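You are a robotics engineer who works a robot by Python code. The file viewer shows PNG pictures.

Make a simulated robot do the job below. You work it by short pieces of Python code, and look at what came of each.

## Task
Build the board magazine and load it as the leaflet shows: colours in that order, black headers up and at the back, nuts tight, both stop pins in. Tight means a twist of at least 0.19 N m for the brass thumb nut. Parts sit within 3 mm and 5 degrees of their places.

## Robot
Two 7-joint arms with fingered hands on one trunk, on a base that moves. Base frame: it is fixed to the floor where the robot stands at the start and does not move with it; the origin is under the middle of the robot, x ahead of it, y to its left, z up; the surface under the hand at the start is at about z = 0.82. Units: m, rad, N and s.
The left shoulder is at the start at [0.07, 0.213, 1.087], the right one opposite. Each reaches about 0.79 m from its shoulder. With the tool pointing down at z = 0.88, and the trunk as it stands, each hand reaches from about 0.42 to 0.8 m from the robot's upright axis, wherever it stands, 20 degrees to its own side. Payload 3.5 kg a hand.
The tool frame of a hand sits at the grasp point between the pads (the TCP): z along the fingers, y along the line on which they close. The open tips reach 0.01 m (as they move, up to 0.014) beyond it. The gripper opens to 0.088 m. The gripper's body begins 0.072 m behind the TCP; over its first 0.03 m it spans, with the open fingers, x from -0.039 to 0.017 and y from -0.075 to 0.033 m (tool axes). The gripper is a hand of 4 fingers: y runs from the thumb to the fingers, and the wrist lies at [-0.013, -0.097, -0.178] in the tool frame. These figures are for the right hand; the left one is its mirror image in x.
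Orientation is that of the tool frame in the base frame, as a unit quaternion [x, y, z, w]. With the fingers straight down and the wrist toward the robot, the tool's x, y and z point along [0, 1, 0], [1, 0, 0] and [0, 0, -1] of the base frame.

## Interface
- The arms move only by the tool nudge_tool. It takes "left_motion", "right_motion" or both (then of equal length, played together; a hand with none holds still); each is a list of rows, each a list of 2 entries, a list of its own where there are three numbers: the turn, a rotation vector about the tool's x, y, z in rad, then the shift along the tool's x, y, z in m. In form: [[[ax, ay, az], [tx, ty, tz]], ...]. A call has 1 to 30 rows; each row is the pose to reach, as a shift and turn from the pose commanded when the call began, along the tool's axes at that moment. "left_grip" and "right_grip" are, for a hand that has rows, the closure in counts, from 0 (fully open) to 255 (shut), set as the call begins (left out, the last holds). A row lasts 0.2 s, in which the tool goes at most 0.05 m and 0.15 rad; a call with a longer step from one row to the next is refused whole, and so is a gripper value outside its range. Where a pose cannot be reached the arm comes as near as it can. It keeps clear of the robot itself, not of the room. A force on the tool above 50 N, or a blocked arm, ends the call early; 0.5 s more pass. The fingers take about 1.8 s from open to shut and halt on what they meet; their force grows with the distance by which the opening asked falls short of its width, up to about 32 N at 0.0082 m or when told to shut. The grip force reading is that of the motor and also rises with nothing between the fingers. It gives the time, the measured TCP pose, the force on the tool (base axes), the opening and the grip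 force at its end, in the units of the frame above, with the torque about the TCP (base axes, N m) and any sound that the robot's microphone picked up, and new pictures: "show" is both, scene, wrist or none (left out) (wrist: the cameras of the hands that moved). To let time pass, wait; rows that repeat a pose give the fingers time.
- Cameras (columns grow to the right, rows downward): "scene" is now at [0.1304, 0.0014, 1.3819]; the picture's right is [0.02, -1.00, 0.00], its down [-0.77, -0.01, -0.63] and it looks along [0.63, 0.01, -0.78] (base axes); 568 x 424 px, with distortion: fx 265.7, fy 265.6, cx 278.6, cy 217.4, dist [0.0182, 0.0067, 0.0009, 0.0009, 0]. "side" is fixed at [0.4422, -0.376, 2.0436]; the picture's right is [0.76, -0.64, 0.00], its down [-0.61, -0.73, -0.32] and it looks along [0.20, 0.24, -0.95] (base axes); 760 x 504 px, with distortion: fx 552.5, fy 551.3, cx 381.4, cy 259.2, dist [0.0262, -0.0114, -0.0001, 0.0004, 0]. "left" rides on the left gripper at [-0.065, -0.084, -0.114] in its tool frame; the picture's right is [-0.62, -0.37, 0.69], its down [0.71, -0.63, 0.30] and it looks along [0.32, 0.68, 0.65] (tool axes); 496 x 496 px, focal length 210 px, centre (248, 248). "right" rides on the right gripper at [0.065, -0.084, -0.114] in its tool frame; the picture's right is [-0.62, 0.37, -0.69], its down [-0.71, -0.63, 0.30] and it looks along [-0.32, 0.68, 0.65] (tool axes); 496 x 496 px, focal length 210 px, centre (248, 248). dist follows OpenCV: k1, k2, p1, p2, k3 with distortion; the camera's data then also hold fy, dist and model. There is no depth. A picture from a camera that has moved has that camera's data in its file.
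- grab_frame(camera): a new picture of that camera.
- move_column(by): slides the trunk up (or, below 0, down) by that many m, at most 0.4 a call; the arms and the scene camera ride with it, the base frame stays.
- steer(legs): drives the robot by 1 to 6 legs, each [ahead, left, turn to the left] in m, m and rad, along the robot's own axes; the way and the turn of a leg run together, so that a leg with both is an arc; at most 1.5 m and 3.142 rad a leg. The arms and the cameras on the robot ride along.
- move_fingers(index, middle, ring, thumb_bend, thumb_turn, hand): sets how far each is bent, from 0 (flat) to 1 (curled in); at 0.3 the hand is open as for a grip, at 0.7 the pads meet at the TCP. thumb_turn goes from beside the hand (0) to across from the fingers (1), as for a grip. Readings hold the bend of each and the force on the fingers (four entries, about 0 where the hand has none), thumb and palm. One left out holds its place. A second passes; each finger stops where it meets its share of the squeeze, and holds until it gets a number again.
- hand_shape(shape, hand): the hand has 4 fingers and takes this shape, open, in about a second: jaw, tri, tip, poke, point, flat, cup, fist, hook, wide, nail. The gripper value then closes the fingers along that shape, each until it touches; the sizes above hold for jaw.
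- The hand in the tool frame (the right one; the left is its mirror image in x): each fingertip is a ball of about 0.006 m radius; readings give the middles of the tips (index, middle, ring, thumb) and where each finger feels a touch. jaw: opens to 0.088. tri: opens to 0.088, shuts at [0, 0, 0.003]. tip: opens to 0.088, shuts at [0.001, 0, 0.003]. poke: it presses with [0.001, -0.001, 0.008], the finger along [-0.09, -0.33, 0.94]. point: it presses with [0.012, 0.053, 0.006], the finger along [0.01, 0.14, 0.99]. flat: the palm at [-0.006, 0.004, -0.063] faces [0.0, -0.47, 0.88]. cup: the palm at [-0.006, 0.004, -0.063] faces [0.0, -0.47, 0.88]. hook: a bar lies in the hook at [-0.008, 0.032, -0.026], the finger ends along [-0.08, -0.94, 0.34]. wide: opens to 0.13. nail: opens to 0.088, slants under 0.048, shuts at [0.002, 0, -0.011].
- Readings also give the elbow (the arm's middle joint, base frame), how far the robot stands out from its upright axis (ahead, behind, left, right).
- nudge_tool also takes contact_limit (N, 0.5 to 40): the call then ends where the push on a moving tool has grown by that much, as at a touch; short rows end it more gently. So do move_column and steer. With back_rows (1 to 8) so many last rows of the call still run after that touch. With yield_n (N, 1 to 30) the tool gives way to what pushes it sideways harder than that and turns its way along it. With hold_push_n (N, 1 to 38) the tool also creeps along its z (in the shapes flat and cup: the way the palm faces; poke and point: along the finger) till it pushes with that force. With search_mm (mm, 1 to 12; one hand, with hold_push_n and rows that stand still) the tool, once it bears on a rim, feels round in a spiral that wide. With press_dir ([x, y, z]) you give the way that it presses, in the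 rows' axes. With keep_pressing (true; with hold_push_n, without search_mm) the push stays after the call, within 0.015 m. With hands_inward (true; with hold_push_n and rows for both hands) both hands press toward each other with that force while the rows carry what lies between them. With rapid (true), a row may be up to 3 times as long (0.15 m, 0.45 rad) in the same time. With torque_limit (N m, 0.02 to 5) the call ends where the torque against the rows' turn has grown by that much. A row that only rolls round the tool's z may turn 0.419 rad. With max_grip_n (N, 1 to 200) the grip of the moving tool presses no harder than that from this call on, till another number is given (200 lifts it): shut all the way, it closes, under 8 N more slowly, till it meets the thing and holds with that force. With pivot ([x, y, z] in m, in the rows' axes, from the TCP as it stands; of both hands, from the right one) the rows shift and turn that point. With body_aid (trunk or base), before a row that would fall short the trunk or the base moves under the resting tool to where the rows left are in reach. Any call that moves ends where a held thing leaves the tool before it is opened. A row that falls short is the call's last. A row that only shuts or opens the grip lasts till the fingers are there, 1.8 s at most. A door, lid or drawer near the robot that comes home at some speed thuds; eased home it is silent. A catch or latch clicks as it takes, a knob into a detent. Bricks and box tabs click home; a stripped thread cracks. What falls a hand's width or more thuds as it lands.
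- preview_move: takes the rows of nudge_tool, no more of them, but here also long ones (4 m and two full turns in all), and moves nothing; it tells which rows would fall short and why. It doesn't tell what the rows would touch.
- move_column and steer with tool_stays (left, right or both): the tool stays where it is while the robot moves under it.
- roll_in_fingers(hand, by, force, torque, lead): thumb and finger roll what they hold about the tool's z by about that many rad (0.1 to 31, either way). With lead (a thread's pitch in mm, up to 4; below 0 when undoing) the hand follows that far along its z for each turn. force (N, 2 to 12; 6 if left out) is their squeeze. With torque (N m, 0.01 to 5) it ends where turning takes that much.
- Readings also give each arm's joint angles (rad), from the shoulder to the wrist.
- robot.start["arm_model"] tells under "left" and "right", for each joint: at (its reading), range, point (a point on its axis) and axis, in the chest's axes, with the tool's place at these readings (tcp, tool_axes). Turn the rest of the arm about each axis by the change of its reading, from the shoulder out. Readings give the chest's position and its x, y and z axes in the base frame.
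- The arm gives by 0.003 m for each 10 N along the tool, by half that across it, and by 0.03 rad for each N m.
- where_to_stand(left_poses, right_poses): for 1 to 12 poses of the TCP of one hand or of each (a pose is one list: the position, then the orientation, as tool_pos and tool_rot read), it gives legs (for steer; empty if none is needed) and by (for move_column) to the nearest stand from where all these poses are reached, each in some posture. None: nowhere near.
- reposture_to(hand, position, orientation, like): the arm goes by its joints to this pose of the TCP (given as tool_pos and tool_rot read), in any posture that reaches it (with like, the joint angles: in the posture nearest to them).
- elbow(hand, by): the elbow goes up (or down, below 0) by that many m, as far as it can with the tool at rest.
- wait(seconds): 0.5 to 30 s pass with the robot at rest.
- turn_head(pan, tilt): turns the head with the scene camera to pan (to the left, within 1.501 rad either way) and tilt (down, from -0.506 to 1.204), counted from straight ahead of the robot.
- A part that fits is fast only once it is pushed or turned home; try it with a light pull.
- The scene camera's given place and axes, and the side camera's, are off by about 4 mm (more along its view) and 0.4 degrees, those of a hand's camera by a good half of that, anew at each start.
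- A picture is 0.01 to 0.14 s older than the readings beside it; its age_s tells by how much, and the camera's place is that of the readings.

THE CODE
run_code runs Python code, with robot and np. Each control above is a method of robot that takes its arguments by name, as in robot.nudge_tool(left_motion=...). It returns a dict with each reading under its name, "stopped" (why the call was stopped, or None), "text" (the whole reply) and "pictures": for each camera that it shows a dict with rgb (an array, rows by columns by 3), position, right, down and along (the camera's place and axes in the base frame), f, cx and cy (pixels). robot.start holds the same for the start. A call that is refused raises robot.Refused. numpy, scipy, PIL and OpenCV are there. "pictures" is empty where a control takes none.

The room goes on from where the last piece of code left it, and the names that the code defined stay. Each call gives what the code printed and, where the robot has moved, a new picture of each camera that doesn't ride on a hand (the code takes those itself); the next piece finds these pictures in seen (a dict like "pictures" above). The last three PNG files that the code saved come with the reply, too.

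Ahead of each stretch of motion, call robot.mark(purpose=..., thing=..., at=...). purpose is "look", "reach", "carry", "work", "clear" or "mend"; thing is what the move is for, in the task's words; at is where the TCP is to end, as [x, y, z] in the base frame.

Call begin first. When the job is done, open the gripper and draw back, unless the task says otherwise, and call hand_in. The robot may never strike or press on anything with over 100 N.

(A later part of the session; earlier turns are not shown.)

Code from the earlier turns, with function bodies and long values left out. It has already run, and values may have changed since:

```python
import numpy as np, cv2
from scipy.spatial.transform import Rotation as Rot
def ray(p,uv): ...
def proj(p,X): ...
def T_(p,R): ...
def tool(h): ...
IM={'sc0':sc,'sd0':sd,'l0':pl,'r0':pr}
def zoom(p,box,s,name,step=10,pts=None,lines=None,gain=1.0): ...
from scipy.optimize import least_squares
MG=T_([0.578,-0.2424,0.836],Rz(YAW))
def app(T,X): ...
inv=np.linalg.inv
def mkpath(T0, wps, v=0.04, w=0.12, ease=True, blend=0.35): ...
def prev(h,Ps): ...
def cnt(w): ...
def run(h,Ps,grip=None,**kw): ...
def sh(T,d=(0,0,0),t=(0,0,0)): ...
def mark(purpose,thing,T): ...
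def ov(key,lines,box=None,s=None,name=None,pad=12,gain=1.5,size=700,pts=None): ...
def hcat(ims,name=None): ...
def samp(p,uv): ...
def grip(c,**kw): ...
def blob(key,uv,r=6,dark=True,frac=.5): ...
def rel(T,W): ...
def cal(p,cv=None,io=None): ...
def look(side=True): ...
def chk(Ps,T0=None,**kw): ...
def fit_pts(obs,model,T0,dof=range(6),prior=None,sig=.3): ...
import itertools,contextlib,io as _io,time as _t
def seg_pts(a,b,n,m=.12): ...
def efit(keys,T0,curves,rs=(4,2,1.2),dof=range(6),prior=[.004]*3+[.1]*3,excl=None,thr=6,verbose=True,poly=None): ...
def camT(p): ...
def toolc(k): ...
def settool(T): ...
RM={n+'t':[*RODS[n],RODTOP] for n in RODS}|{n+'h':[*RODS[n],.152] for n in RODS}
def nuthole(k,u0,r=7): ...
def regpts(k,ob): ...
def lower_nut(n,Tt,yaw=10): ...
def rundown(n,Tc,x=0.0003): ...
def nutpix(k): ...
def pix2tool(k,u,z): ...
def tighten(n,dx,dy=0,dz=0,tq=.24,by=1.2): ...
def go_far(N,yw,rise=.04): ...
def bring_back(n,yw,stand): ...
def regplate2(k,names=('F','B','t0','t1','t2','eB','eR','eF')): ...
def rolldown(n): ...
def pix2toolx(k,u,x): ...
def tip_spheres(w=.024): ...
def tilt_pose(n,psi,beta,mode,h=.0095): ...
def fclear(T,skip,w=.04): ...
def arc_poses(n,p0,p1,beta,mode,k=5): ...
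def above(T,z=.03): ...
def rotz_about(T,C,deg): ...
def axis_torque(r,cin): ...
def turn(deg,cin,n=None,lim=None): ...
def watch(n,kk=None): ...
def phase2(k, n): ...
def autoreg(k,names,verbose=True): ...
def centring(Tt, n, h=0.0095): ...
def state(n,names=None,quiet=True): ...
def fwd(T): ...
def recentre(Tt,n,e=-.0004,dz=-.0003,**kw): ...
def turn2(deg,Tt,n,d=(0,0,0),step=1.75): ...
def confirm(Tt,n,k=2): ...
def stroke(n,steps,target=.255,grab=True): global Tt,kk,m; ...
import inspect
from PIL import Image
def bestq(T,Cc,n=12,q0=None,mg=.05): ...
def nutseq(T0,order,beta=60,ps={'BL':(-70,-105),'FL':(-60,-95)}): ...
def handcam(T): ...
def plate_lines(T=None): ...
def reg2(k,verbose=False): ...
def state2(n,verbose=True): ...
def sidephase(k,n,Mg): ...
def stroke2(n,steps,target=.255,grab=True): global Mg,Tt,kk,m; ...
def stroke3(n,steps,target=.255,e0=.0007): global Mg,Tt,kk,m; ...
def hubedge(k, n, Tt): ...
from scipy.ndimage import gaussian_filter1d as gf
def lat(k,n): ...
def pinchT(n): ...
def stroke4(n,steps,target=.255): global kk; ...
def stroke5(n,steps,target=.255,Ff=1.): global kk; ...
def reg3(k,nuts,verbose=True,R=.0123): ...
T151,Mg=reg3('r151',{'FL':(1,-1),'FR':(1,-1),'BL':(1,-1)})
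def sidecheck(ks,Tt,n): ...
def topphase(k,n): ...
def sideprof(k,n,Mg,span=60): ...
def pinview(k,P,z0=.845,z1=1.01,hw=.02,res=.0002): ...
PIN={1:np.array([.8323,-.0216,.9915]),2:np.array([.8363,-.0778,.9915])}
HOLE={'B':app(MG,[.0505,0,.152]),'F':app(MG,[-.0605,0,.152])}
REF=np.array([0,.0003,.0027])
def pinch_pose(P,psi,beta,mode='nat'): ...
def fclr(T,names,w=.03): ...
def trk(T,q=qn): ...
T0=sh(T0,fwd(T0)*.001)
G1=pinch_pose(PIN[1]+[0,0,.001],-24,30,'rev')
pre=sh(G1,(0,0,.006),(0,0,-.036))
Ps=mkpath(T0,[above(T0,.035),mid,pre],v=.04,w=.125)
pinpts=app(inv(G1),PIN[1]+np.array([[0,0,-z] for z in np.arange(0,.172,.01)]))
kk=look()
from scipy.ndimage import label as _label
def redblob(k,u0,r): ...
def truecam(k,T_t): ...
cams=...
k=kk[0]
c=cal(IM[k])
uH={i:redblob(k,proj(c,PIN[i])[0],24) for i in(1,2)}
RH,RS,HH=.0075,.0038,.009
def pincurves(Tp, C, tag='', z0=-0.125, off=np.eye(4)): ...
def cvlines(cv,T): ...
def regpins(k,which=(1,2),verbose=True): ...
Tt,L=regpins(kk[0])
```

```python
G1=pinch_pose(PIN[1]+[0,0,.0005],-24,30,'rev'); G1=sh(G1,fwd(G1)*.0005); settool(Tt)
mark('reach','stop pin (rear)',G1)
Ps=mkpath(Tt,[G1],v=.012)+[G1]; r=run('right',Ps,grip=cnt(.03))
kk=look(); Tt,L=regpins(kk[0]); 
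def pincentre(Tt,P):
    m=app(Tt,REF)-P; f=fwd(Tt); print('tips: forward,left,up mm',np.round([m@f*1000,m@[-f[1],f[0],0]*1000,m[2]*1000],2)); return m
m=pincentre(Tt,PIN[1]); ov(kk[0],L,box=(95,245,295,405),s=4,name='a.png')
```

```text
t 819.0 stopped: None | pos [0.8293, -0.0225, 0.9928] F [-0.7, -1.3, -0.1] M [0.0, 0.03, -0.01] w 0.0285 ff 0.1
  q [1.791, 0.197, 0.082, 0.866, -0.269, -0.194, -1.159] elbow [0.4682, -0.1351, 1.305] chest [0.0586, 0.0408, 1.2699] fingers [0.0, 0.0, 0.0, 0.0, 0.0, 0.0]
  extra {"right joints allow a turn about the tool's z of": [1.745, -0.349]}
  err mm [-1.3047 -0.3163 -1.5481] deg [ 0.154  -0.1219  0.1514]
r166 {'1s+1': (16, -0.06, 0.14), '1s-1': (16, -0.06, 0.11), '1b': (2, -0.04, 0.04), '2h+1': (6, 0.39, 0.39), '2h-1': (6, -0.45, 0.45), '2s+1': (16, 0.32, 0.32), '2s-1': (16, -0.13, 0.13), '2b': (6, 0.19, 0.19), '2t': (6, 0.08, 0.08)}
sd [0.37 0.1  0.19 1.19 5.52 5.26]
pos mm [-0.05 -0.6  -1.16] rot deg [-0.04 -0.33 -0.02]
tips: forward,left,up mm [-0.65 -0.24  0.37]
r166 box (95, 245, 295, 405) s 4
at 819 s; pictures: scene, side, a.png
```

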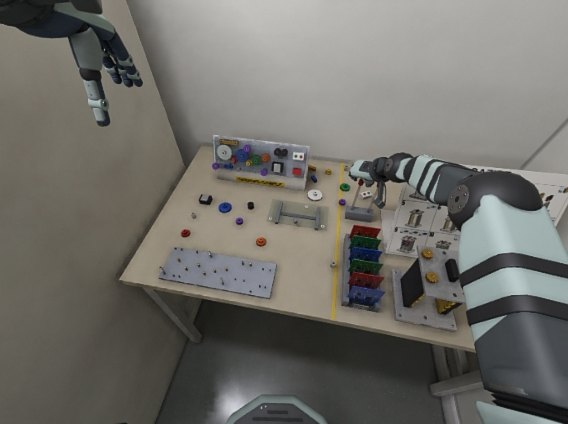

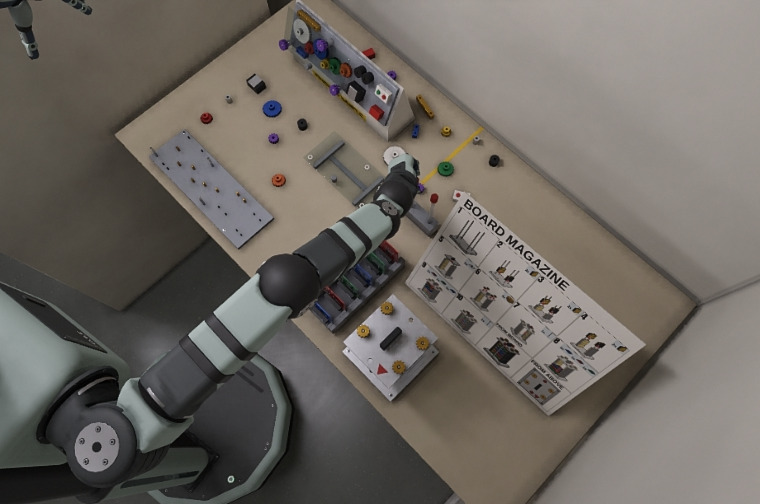

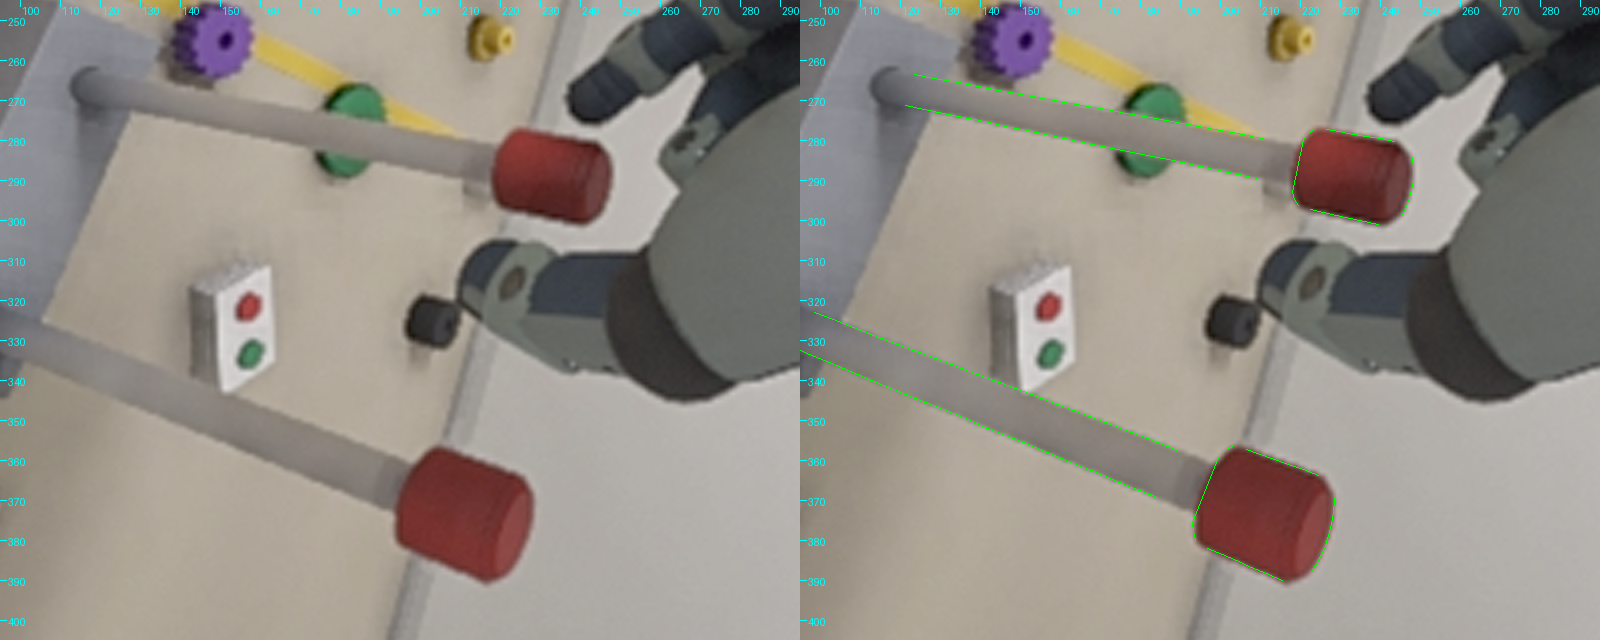

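```python
settool(Tt); Tn=sh(Tt,fwd(Tt)*.001)
r=run('right',[Tn]*8,grip=255,max_grip_n=10)
kk=look(); Tt,L=regpins(kk[0],(2,1)); m=pincentre(Tt,PIN[1]); print(r['right_fingertips'],r.get('right_touch')); ov(kk[0],L,box=(95,245,295,405),s=4,name='a.png')
```

```text
t 820.9 stopped: None | pos [0.8292, -0.0213, 0.9935] F [-0.2, -0.3, 0.4] M [0.0, 0.03, -0.02] w 0.0109 ff 9.9
  q [1.787, 0.197, 0.084, 0.859, -0.271, -0.197, -1.157] elbow [0.4682, -0.1361, 1.3043] chest [0.0587, 0.0408, 1.2699] fingers [8.4, 0.0, 0.0, 0.0, 8.8, 0.1]
  extra {'left_mean force': [-0.15, 0.04, 0.09], 'right_mean force': [0.31, 0.06, 0.3], 'right_touch': [[-0.0002, 0.0076, 0.0042], None, None, [0.0, -0.0092, 0.0028]], "right joints allow a turn about the tool's z of": [1.745, -0.349]}
  err mm [-1.1766  1.0502 -0.7166] deg [ 0.0852 -0.1326 -0.0265]
r167 {'2h+1': (6, 0.91, 0.91), '2h-1': (6, -0.4, 0.4), '2s+1': (15, 0.46, 0.46), '2s-1': (16, -0.12, 0.14), '2b': (6, -0.26, 0.26), '2t': (6, -0.17, 0.19), '1s+1': (16, 0.05, 0.17), '1s-1': (16, -0.23, 0.28), '1b': (1, -0.0, 0.0)}
sd [0.42 0.12 0.23 1.54 4.81 6.16]
pos mm [ 1.29  0.07 -1.56] rot deg [ 0.02 -0.1  -0.11]
tips: forward,left,up mm [-2.31 -0.31  1.09]
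[[0.0, 0.0115, 0.0025], [-0.007, -0.0035, -0.0463], [-0.0207, -0.0055, -0.0519], [-0.0002, -0.012, 0.0023]] [[-0.0002, 0.0076, 0.0042], None, None, [0.0, -0.0092, 0.0028]]
r167 box (95, 245, 295, 405) s 4
at 821 s; pictures: scene, side, a.png
```

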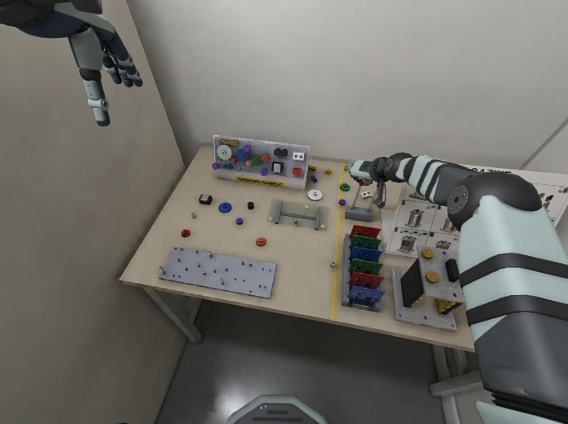

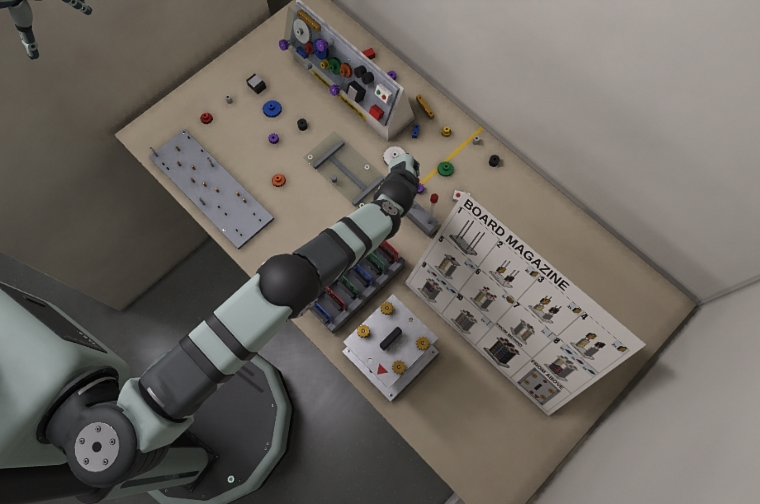

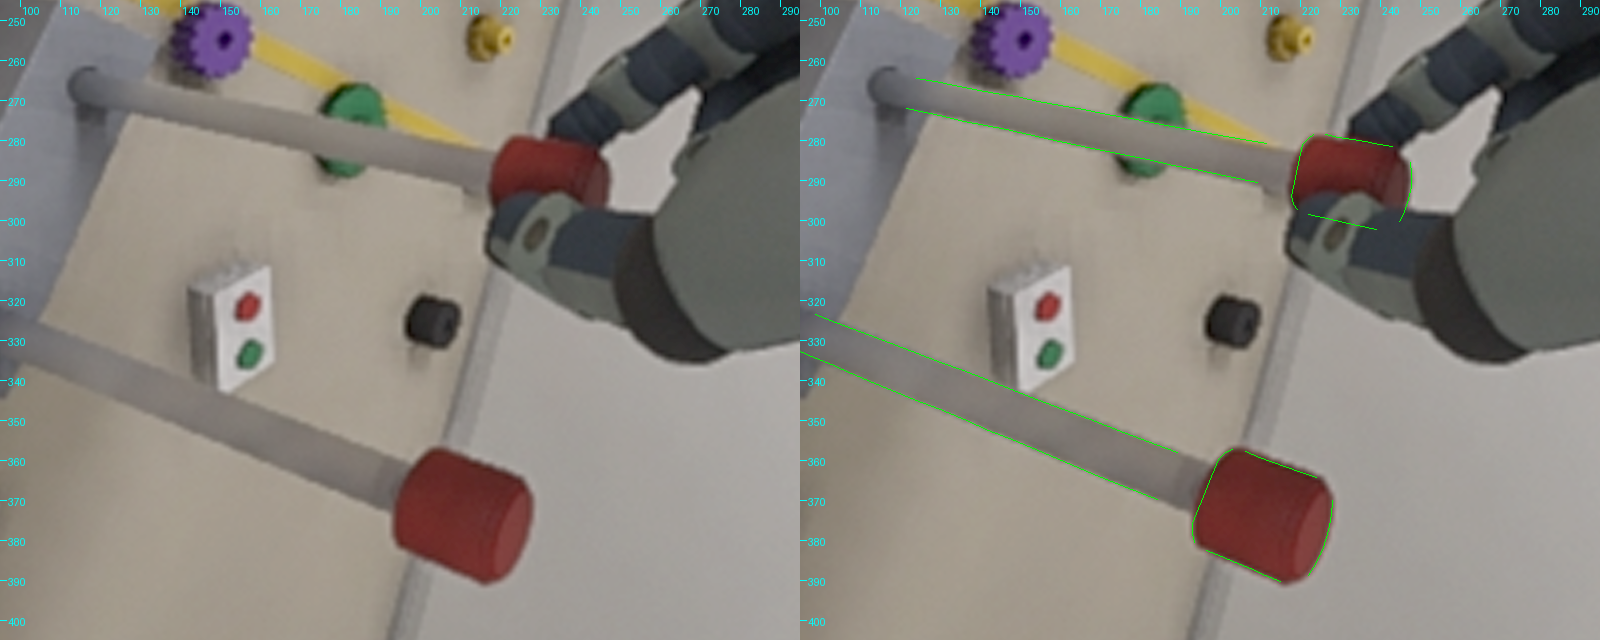

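```python
T0=tool('right'); mark('carry','stop pin (rear)',pinch_pose(HOLE['B']+[0,0,.012],-24,30,'rev'))
Ps=[above(T0,z) for z in(.004,.011,.02,.03,.041,.052,.062,.068)]
r=run('right',Ps); print(r['right_fingertips'],r.get('right_touch'))
kk=look(); Image.fromarray(IM[kk[0]]['rgb']).resize((992,992),Image.BICUBIC).save('a.png')
Pn=PIN[1]+[0,0,.068]; hcat([pinview(k,Pn,.86,1.08,.025,.00025) for k in kk],'b.png')
```

```text
t 822.9 stopped: None | pos [0.8293, -0.0217, 1.0612] F [-0.6, 0.3, -0.2] M [0.01, 0.0, -0.01] w 0.0109 ff 10.3
  q [1.962, 0.195, 0.058, 0.962, -0.26, -0.262, -1.133] elbow [0.46, -0.1428, 1.3559] chest [0.0585, 0.0408, 1.2699] fingers [8.4, 0.0, 0.0, 0.1, 8.8, 0.0]
  extra {'right_touch': [[-0.0001, 0.0075, 0.0037], None, None, [-0.0005, -0.0077, 0.0032]], "right joints allow a turn about the tool's z of": [1.745, -0.349]}
  err mm [ 0.1 -0.4 -0.3] deg [0. 0. 0.]
[[0.0, 0.0115, 0.0025], [-0.0074, -0.0019, -0.0487], [-0.0215, -0.0038, -0.0549], [-0.0002, -0.012, 0.0023]] [[-0.0001, 0.0075, 0.0037], None, None, [-0.0005, -0.0077, 0.0032]]
at 823 s; pictures: scene, side, a.png, b.png
```

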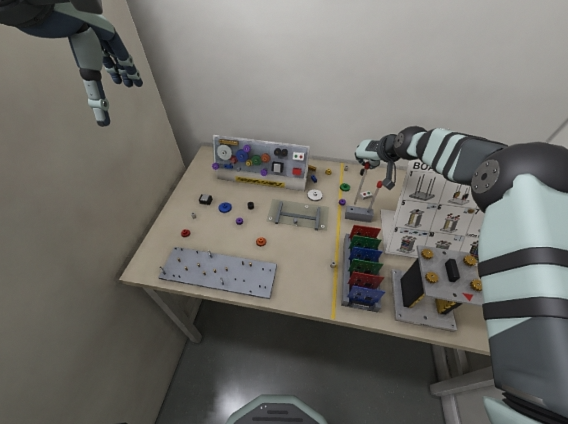

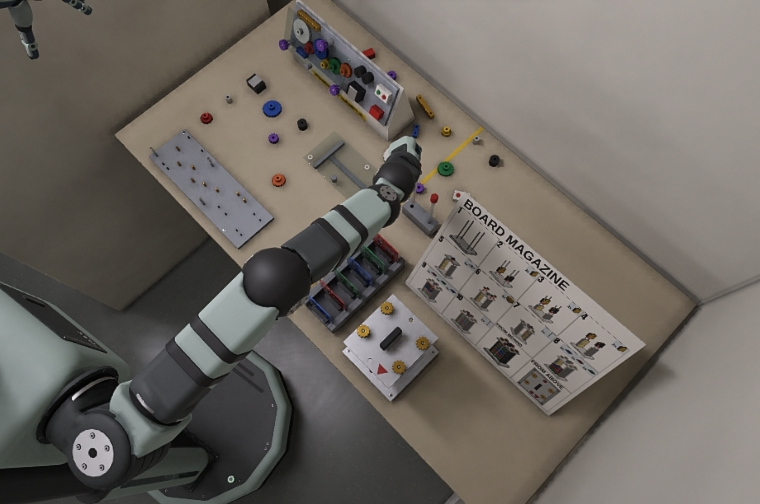

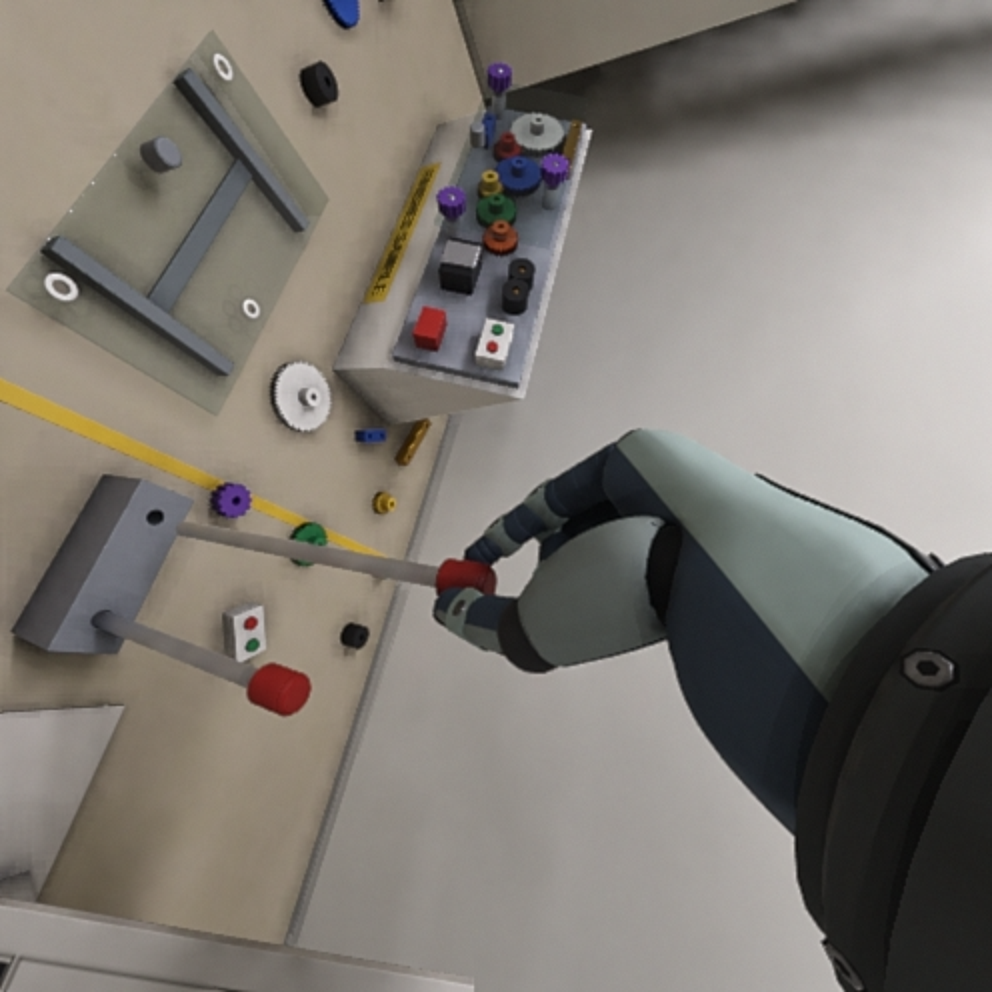

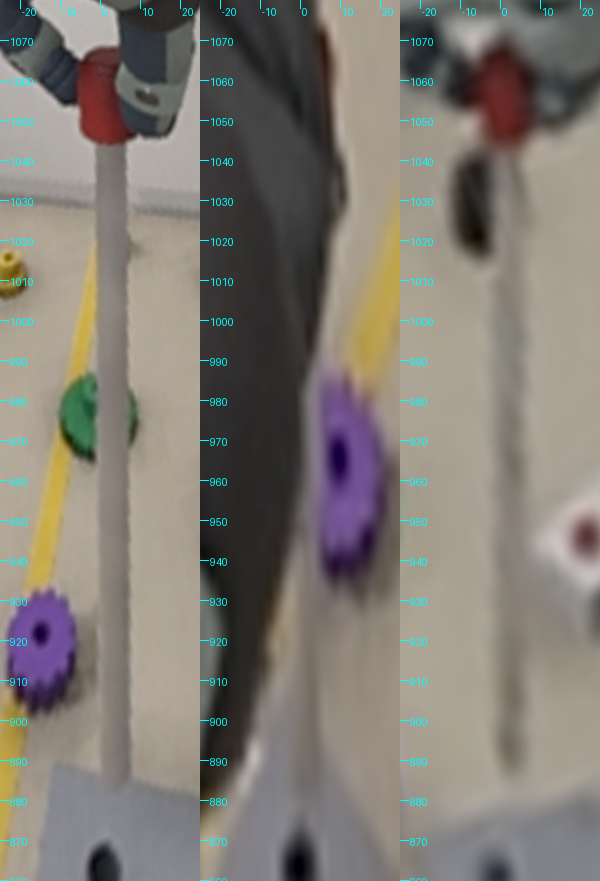

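```python
T0=tool('right'); LP=.170
over=pinch_pose(HOLE['B']+[0,0,LP+.014],-24,30,'rev'); via=pinch_pose([.765,-.075,1.165],-24,30,'rev'); via2=pinch_pose([.66,-.205,1.19],-24,30,'rev')
Ps=mkpath(T0,[via,via2,over],v=.03)+[over]
q=chk(Ps,skip=('pin1',),w=.02,held=pinpts,nofing=True); prev('right',Ps)
r=run('right',Ps); print(r['right_fingertips'],r.get('right_touch'))
kk=look(); Image.fromarray(IM[kk[0]]['rgb']).resize((992,992),Image.BICUBIC).save('a.png')
hcat([pinview(k,HOLE['B'],.97,1.19,.025,.00025) for k in kk],'b.png')
```

```text
45 rows; ik err 0.0002; margin 0.04; q [ 2.93  0.49 -0.57  1.94 -0.43 -0.28 -1.62] elbow [ 0.287 -0.279  1.512] 
   [(0.013, 'plate*', 'held', 41), (0.029, 'pinblk*', 'held', 0), (0.03, 'nutBL*', 'held', 37), (0.032, 'handle*', 'held', 41), (0.036, 'nutBR*', 'held', 41), (0.036, 'pin2*', 'held', 6)]
every row is in reach
t 826.1 stopped: None | pos [0.6253, -0.2424, 1.1756] F [-0.2, 0.7, -0.8] M [-0.01, 0.0, -0.01] w 0.0108 ff 10.3
  q [2.901, 0.435, -0.623, 1.943, -0.529, -0.274, -1.583] elbow [0.2886, -0.2638, 1.5151] chest [0.0563, 0.0388, 1.2675] fingers [8.8, 0.0, 0.0, 0.1, 9.0, 0.0]
  extra {'right_touch': [[0.0001, 0.0077, 0.004], None, None, [-0.0002, -0.0078, 0.0027]], "right joints allow a turn about the tool's z of": [1.222, -2.443]}
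  err mm [-1.6463 -2.1553  1.03  ] deg [ 0.0747 -0.105   0.0142]
[[0.0, 0.0115, 0.0025], [-0.0074, -0.0019, -0.0487], [-0.0208, -0.0031, -0.0552], [-0.0002, -0.012, 0.0023]] [[0.0001, 0.0077, 0.004], None, None, [-0.0002, -0.0078, 0.0027]]
at 826 s; pictures: scene, side, a.png, b.png
```

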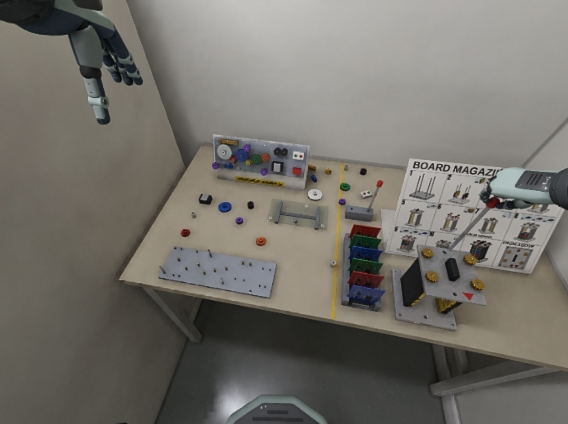

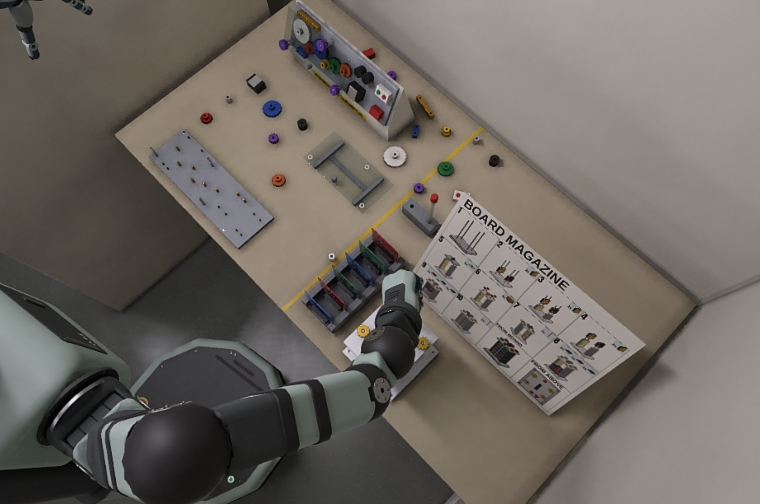

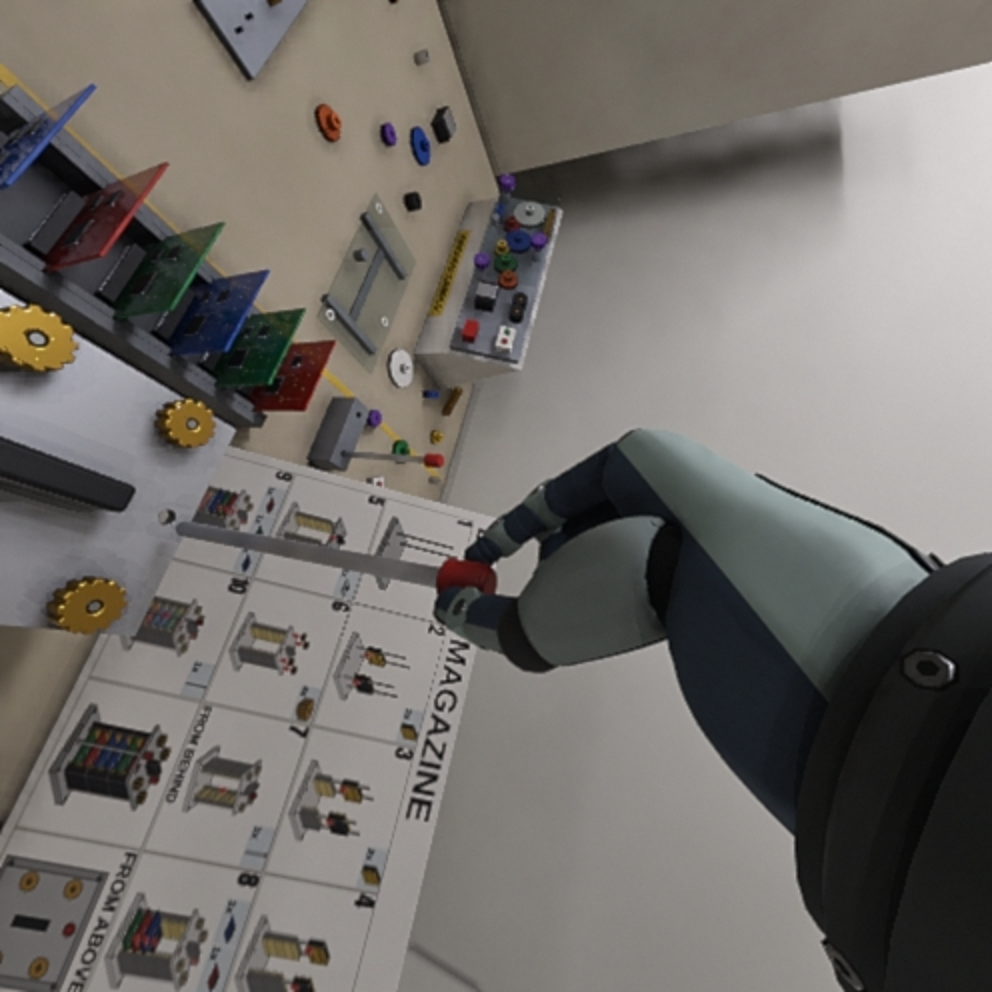

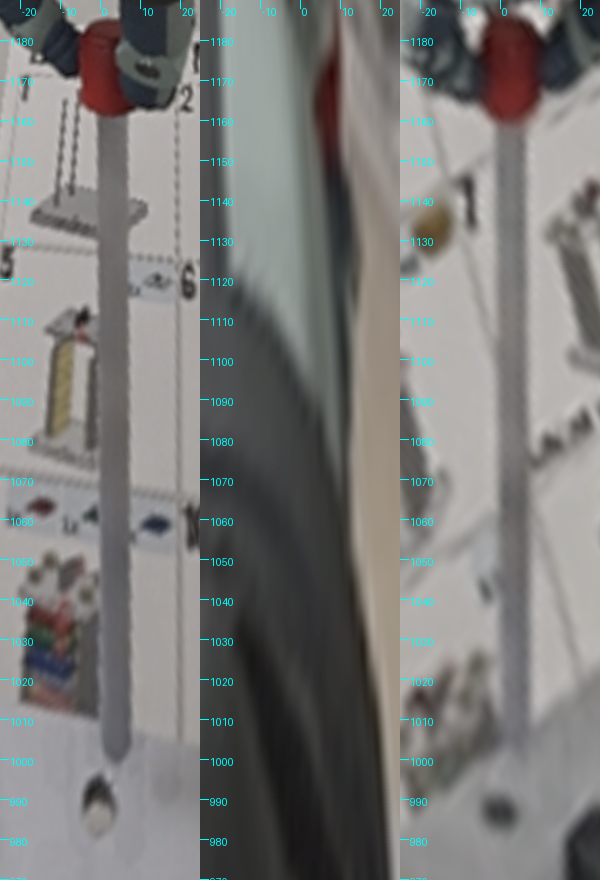

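```python
def shaftline(k,c,Ptop,Pbot,n=40,verbose=True):
    # middle line of the shaft in the picture, from both edges; returns unit rays of its two ends
    u0,u1=proj(c,np.array([Ptop,Pbot]))
    for it in range(3):
        t=(u1-u0)/np.linalg.norm(u1-u0); N=np.array([-t[1],t[0]]); o=[]
        for a in np.linspace(0,1,n):
            X=Ptop*(1-a)+Pbot*a; uu=proj(c,X)[0]; uu=uu+N*((u0-uu)@N); w=c['f']*RS/((X-c['position'])@c['along']); R_=w+(3.5 if it==0 else 1.6); s=np.arange(-R_,R_+.01,.1)
            I=sum(samp(IM[k],uu+s[:,None]*N+q*t) for q in(-1,0,1))/3; g=np.linalg.norm(np.gradient(gf(I,3,axis=0),axis=0),axis=1)
            best=max((np.sqrt(np.interp(x-ww,s,g,0,0)*np.interp(x+ww,s,g,0,0)),x) for x in np.arange(-(R_-w),R_-w,.05) for ww in(w*.85,w,w*1.15)); o.append(((uu-u0)@t,best[1],best[0]))
        o=np.array(o); s_=least_squares(lambda p:(p[0]+p[1]*o[:,0]/100-o[:,1])/.15,[np.median(o[:,1]),0],loss='cauchy'); L_=np.linalg.norm(u1-u0)
        u0,u1=u0+N*s_.x[0],u1+N*(s_.x[0]+s_.x[1]*L_/100)
    if verbose: print(k,'line mad px %.2f'%(np.median(np.abs(s_.fun))*.15))
    return u0,u1
def plane_of(c,u0,u1):
    a,b=ray(c,u0),ray(c,u1); n=np.cross(np.ravel(a),np.ravel(b)); n/=np.linalg.norm(n); return n,n@c['position']
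def regcam(k,names,prior=[.002]*3+[.002]*3):
    c=cal(IM[k]); ob={}
    for n in names:
        X=app(MG,RM[n]); u=proj(c,X)[0]; s=c['f']/np.linalg.norm(X-c['position'])
        ob[(k,n)]=nuthole(k,u,max(2.2,s*.0062)) if n.endswith('n') else blob(k,u,max(2.5,s*(.009 if n in('F','B','bF') else .004)))
    off=np.array([0,0,.16]); F0=MG@T_(off,np.eye(3)); Fg=fit_pts(ob,{n:np.array(RM[n])-off for n in names},F0,prior=prior,sig=.3); rel(Fg,F0); D=F0@inv(Fg); c=dict(c); c['position']=app(D,c['position'])
    for a in('right','down','along'): c[a]=D[:3,:3]@c[a]
    return c,D
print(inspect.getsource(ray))
ch,Dh=regcam(kk[0],['BLn','BRn','FLn'],[.002]*3+[.004]*3); cs,Ds=regcam(kk[2],['BLn','BRn','FLn','FRn','F','B']); Tt=Dh@toolc(kk[0])
def pinline(kk,ch,cs,Ph,za=.018,zb=.16):
    A_=[];b_=[];U={}
    for k,c in((kk[0],ch),(kk[2],cs)):
        u0,u1=shaftline(k,c,Ph-[0,0,za],Ph-[0,0,zb]); n,d=plane_of(c,u0,u1); A_.append(n); b_.append(d); U[k]=np.array([u0,u1])
    at=lambda z:np.linalg.solve(np.vstack(A_+[[0,0,1]]),b_+[z]); return at,U
Ph=app(Tt,REF); at,U=pinline(kk,ch,cs,Ph+[0,-.001,0])
for z in(Ph[2],Ph[2]-LP): print('pin at z %.3f minus hole, mm'%z,((at(z)-HOLE['B'])*1000).round(2))
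print('tips minus hole',((Ph-HOLE['B'])*1000).round(2))
hcat([zoom(IM[kk[0]],(60,230,260,320),4,None,lines=[U[kk[0]]],pts=proj(ch,HOLE['B']),gain=1.4),zoom(IM[kk[2]],(430,185,510,265),8,None,lines=[U[kk[2]]],pts=proj(cs,HOLE['B']),gain=1.3)],'a.png')
```

```text
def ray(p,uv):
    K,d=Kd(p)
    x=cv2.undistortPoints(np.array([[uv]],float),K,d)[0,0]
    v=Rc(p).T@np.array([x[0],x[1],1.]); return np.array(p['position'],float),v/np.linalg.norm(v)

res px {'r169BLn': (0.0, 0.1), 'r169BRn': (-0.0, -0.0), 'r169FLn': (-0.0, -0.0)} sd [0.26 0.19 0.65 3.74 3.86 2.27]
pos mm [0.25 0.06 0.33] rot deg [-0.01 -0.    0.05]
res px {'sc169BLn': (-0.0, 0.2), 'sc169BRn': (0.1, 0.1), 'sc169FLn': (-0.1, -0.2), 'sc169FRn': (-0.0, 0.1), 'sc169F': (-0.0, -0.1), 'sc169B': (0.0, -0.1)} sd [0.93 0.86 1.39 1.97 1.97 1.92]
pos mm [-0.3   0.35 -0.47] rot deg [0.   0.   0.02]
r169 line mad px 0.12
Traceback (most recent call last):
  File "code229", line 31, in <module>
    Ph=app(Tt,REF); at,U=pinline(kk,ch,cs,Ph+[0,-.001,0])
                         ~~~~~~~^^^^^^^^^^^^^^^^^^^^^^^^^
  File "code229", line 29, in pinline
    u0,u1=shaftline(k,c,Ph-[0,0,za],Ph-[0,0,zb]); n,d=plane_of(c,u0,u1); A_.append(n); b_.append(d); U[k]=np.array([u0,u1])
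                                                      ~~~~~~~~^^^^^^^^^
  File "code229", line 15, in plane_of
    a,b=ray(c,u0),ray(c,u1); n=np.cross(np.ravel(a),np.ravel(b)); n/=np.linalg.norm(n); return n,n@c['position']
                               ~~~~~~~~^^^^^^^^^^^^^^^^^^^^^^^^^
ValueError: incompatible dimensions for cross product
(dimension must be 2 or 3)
at 826 s; pictures: none, as the robot has not moved
```

```python
def plane_of(c,u0,u1):
    a,b=ray(c,u0)[1],ray(c,u1)[1]; n=np.cross(a,b); n/=np.linalg.norm(n); return n,n@c['position']
Ph=app(Tt,REF); at,U=pinline(kk,ch,cs,Ph+[0,-.001,0])
for z in(Ph[2],Ph[2]-LP): print('pin at z %.3f minus hole, mm'%z,((at(z)-HOLE['B'])*1000).round(2))
print('tips minus hole',((Ph-HOLE['B'])*1000).round(2))
hcat([zoom(IM[kk[0]],(60,230,260,320),4,None,lines=[U[kk[0]]],pts=proj(ch,HOLE['B']),gain=1.4),zoom(IM[kk[2]],(430,185,510,265),8,None,lines=[U[kk[2]]],pts=proj(cs,HOLE['B']),gain=1.3)],'a.png')
# check of plumbness on the second pin, which stands in its holder
for k,c in((kk[0],ch),(kk[2],cs)):
    u0,u1=shaftline(k,c,PIN[2]-[0,0,.018],PIN[2]-[0,0,.12]); n,d=plane_of(c,u0,u1); print(k,'pin 2 lean deg %.2f'%np.degrees(n[2]),'held pin lean deg %.2f'%np.degrees(plane_of(c,*U[k])[0][2]))
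```

```text
r169 line mad px 0.12
sc169 line mad px 0.05
pin at z 1.174 minus hole, mm [  0.28  -3.1  185.79]
pin at z 1.004 minus hole, mm [-1.22 -4.12 15.79]
tips minus hole [ -0.38  -1.44 185.79]
r169 line mad px 0.15
r169 pin 2 lean deg 0.20 held pin lean deg -0.24
sc169 line mad px 0.08
sc169 pin 2 lean deg 0.36 held pin lean deg -0.57
at 826 s; pictures: a.png
```

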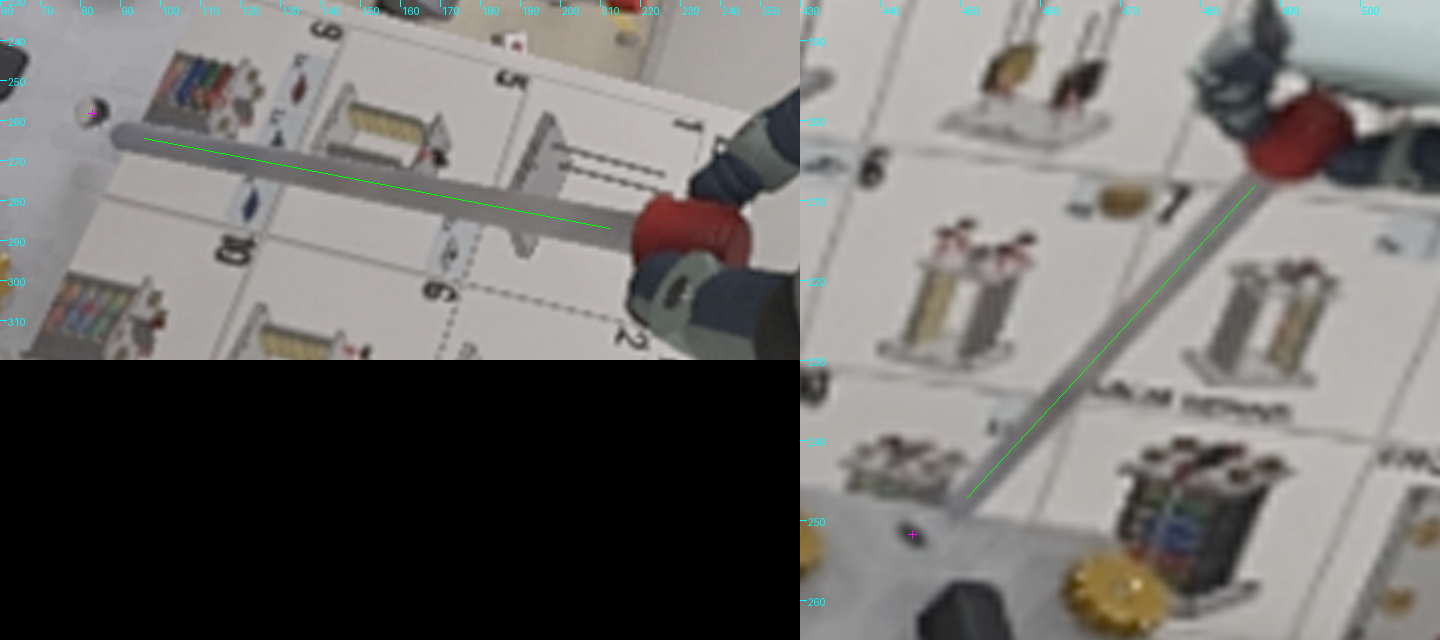

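```python
def pin_target(Tt,at,Ph,tipto):
    top,tip=at(Ph[2]),at(Ph[2]-LP); a=(top-tip)/np.linalg.norm(top-tip); Rr=Rot.from_rotvec(np.cross(a,[0,0,1])).as_matrix()
    T=T_(tipto+Rr@(Tt[:3,3]-tip),Rr@Tt[:3,:3]); return T
def pinmeas(hole,hn=('BLn','BRn','FLn'),sn=('BLn','BRn','FLn','FRn','F'),zb=.16):
    global kk,ch,cs,Tt,Ph,at,U
    kk=look()
    with contextlib.redirect_stdout(_io.StringIO()):
        ch,Dh=regcam(kk[0],list(hn),[.002]*3+[.004]*3); cs,Ds=regcam(kk[2],list(sn))
    Tt=Dh@toolc(kk[0]); Ph=app(Tt,REF); at,U=pinline(kk,ch,cs,Ph+[0,-.001,0],zb=zb)
    for z in(Ph[2],HOLE[hole][2],Ph[2]-LP,MG[2,3]): print('pin at z %.3f minus hole, mm'%z,((at(z)-HOLE[hole])*1000).round(2))
    hcat([zoom(IM[kk[0]],(60,230,260,320),4,None,lines=[U[kk[0]]],pts=proj(ch,HOLE[hole]),gain=1.4),zoom(IM[kk[2]],(430,185,510,275),6,None,lines=[U[kk[2]]],pts=proj(cs,HOLE[hole]),gain=1.3)],'a.png')
Tg=pin_target(Tt,at,Ph,HOLE['B']+[0,0,.004]); settool(Tt)
r=run('right',mkpath(Tt,[Tg],v=.005)+[Tg]); pinmeas('B')
```

```text
t 827.8 stopped: None | pos [0.6267, -0.2393, 1.1628] F [0.5, 0.0, 0.4] M [-0.01, -0.01, 0.0] w 0.0108 ff 9.9
  q [2.81, 0.367, -0.689, 1.955, -0.67, -0.204, -1.553] elbow [0.3079, -0.243, 1.5145] chest [0.0562, 0.0386, 1.267] fingers [8.8, 0.0, 0.0, 0.0, 9.0, 0.0]
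  extra {'right_touch': [[-0.0002, 0.0077, 0.0042], None, None, [0.0005, -0.0077, 0.0028]], "right joints allow a turn about the tool's z of": [1.222, -2.269]}
  err mm [ 0.4415 -0.6931 -1.7709] deg [-0.1194  0.1003 -0.1271]
r170 line mad px 0.30
sc170 line mad px 0.10
pin at z 1.161 minus hole, mm [ -0.02   0.62 173.13]
pin at z 0.988 minus hole, mm [-0.65  0.03  0.  ]
pin at z 0.991 minus hole, mm [-0.64  0.04  3.13]
pin at z 0.836 minus hole, mm [  -1.2    -0.49 -152.  ]
at 828 s; pictures: scene, side, a.png
```

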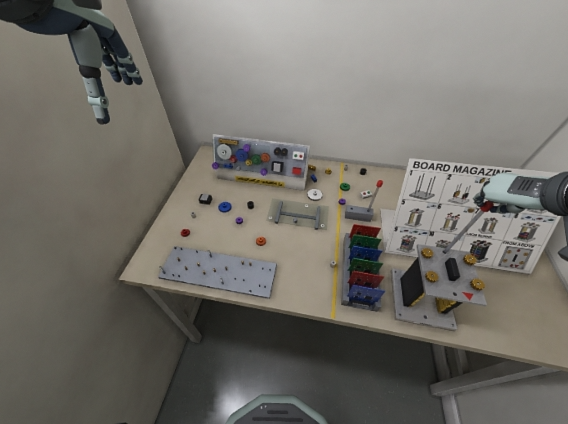

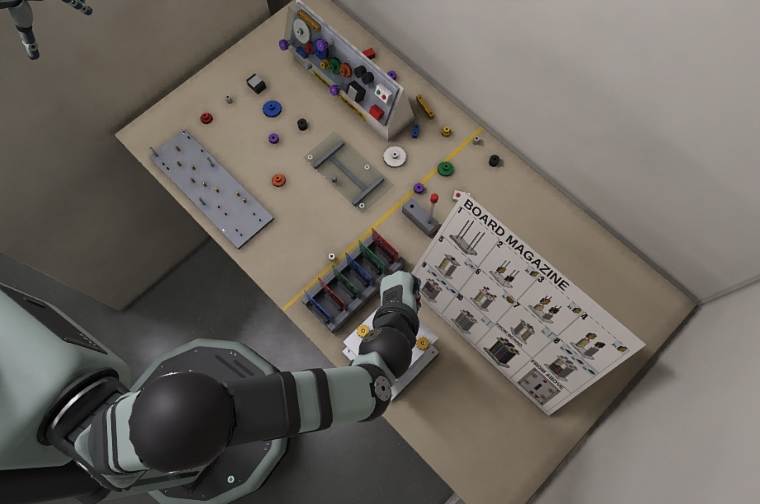

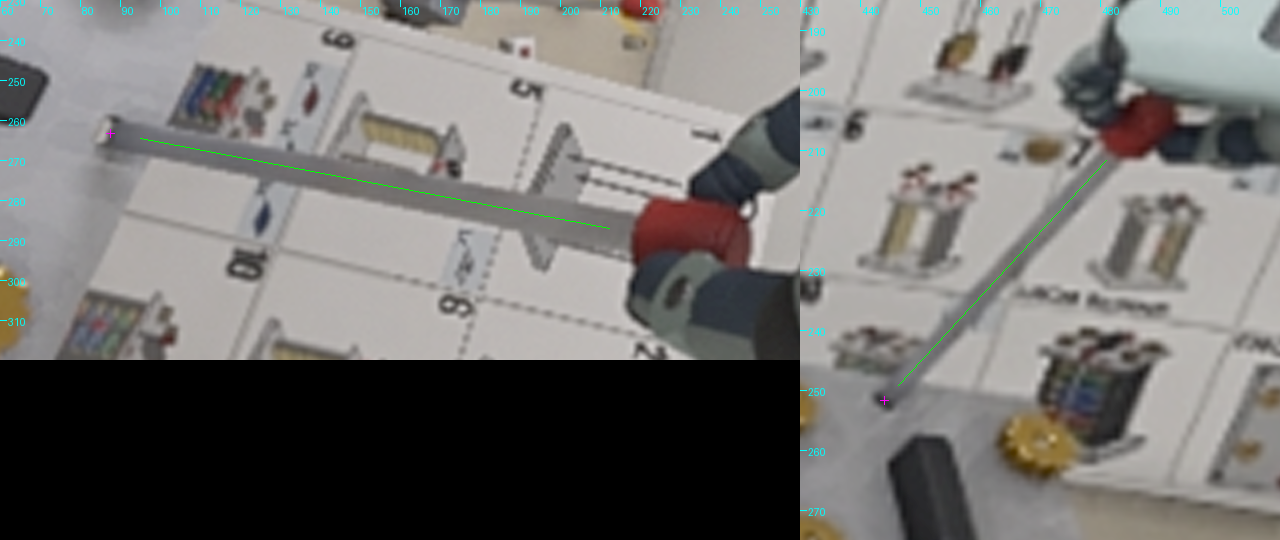

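```python
Tg=pin_target(Tt,at,Ph,HOLE['B']+[0,0,.002]); Tg[:3,:3]=Rot.from_rotvec(.5*Rot.from_matrix(Tg[:3,:3]@Tt[:3,:3].T).as_rotvec()).as_matrix()@Tt[:3,:3]
tipT=app(inv(Tt),at(Ph[2]-LP)); Tg[:3,3]=HOLE['B']+[0,0,.002]-Tg[:3,:3]@tipT; settool(Tt)
r=run('right',[Tg,above(Tg,-.003),above(Tg,-.007),above(Tg,-.012),above(Tg,-.017)],contact_limit=3)
if not r['stopped']:
    T0=tool('right'); r=run('right',[above(T0,-z) for z in(.008,.02,.034,.048,.06,.07,.075)]); print(r['right_fingertips'])
pinmeas('B',zb=.07)
```

```text
t 829.2 stopped: None | pos [0.6269, -0.2388, 1.1444] F [0.2, -0.7, -0.2] M [-0.02, 0.01, 0.0] w 0.0108 ff 10.2
  q [2.77, 0.391, -0.681, 1.962, -0.674, -0.164, -1.585] elbow [0.3172, -0.248, 1.5056] chest [0.0564, 0.0386, 1.267] fingers [8.7, 0.0, 0.0, 0.1, 9.2, 0.1]
  extra {'right_touch': [[0.0004, 0.0078, 0.0043], None, None, [-0.0002, -0.0079, 0.0029]], "right joints allow a turn about the tool's z of": [1.222, -2.269]}
  err mm [ 0.5396 -0.425  -1.1615] deg [-0.0998  0.0231 -0.1084]
t 831.0 stopped: None | pos [0.6277, -0.2384, 1.0681] F [-0.2, 0.3, -0.5] M [-0.03, 0.03, 0.0] w 0.0108 ff 9.7
  q [2.576, 0.503, -0.62, 1.96, -0.691, 0.0, -1.709] elbow [0.359, -0.2689, 1.4668] chest [0.0565, 0.0386, 1.267] fingers [9.0, 0.1, 0.0, 0.1, 9.0, 0.0]
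  extra {'right_touch': [[0.0002, 0.0083, 0.0041], None, None, [0.001, -0.0081, 0.003]], "right joints allow a turn about the tool's z of": [1.047, -2.443]}
  err mm [ 0.8  0.4 -1.3] deg [-0.  0.  0.]
[[0.0, 0.0115, 0.0025], [-0.0074, -0.0019, -0.0487], [-0.0208, -0.0031, -0.0552], [-0.0002, -0.012, 0.0023]]
r171 line mad px 0.20
sc171 line mad px 0.05
pin at z 1.067 minus hole, mm [ 0.77  1.45 78.86]
pin at z 0.988 minus hole, mm [-0.39  0.43  0.  ]
pin at z 0.897 minus hole, mm [ -1.74  -0.76 -91.14]
pin at z 0.836 minus hole, mm [  -2.64   -1.55 -152.  ]
at 831 s; pictures: scene, side, a.png
```

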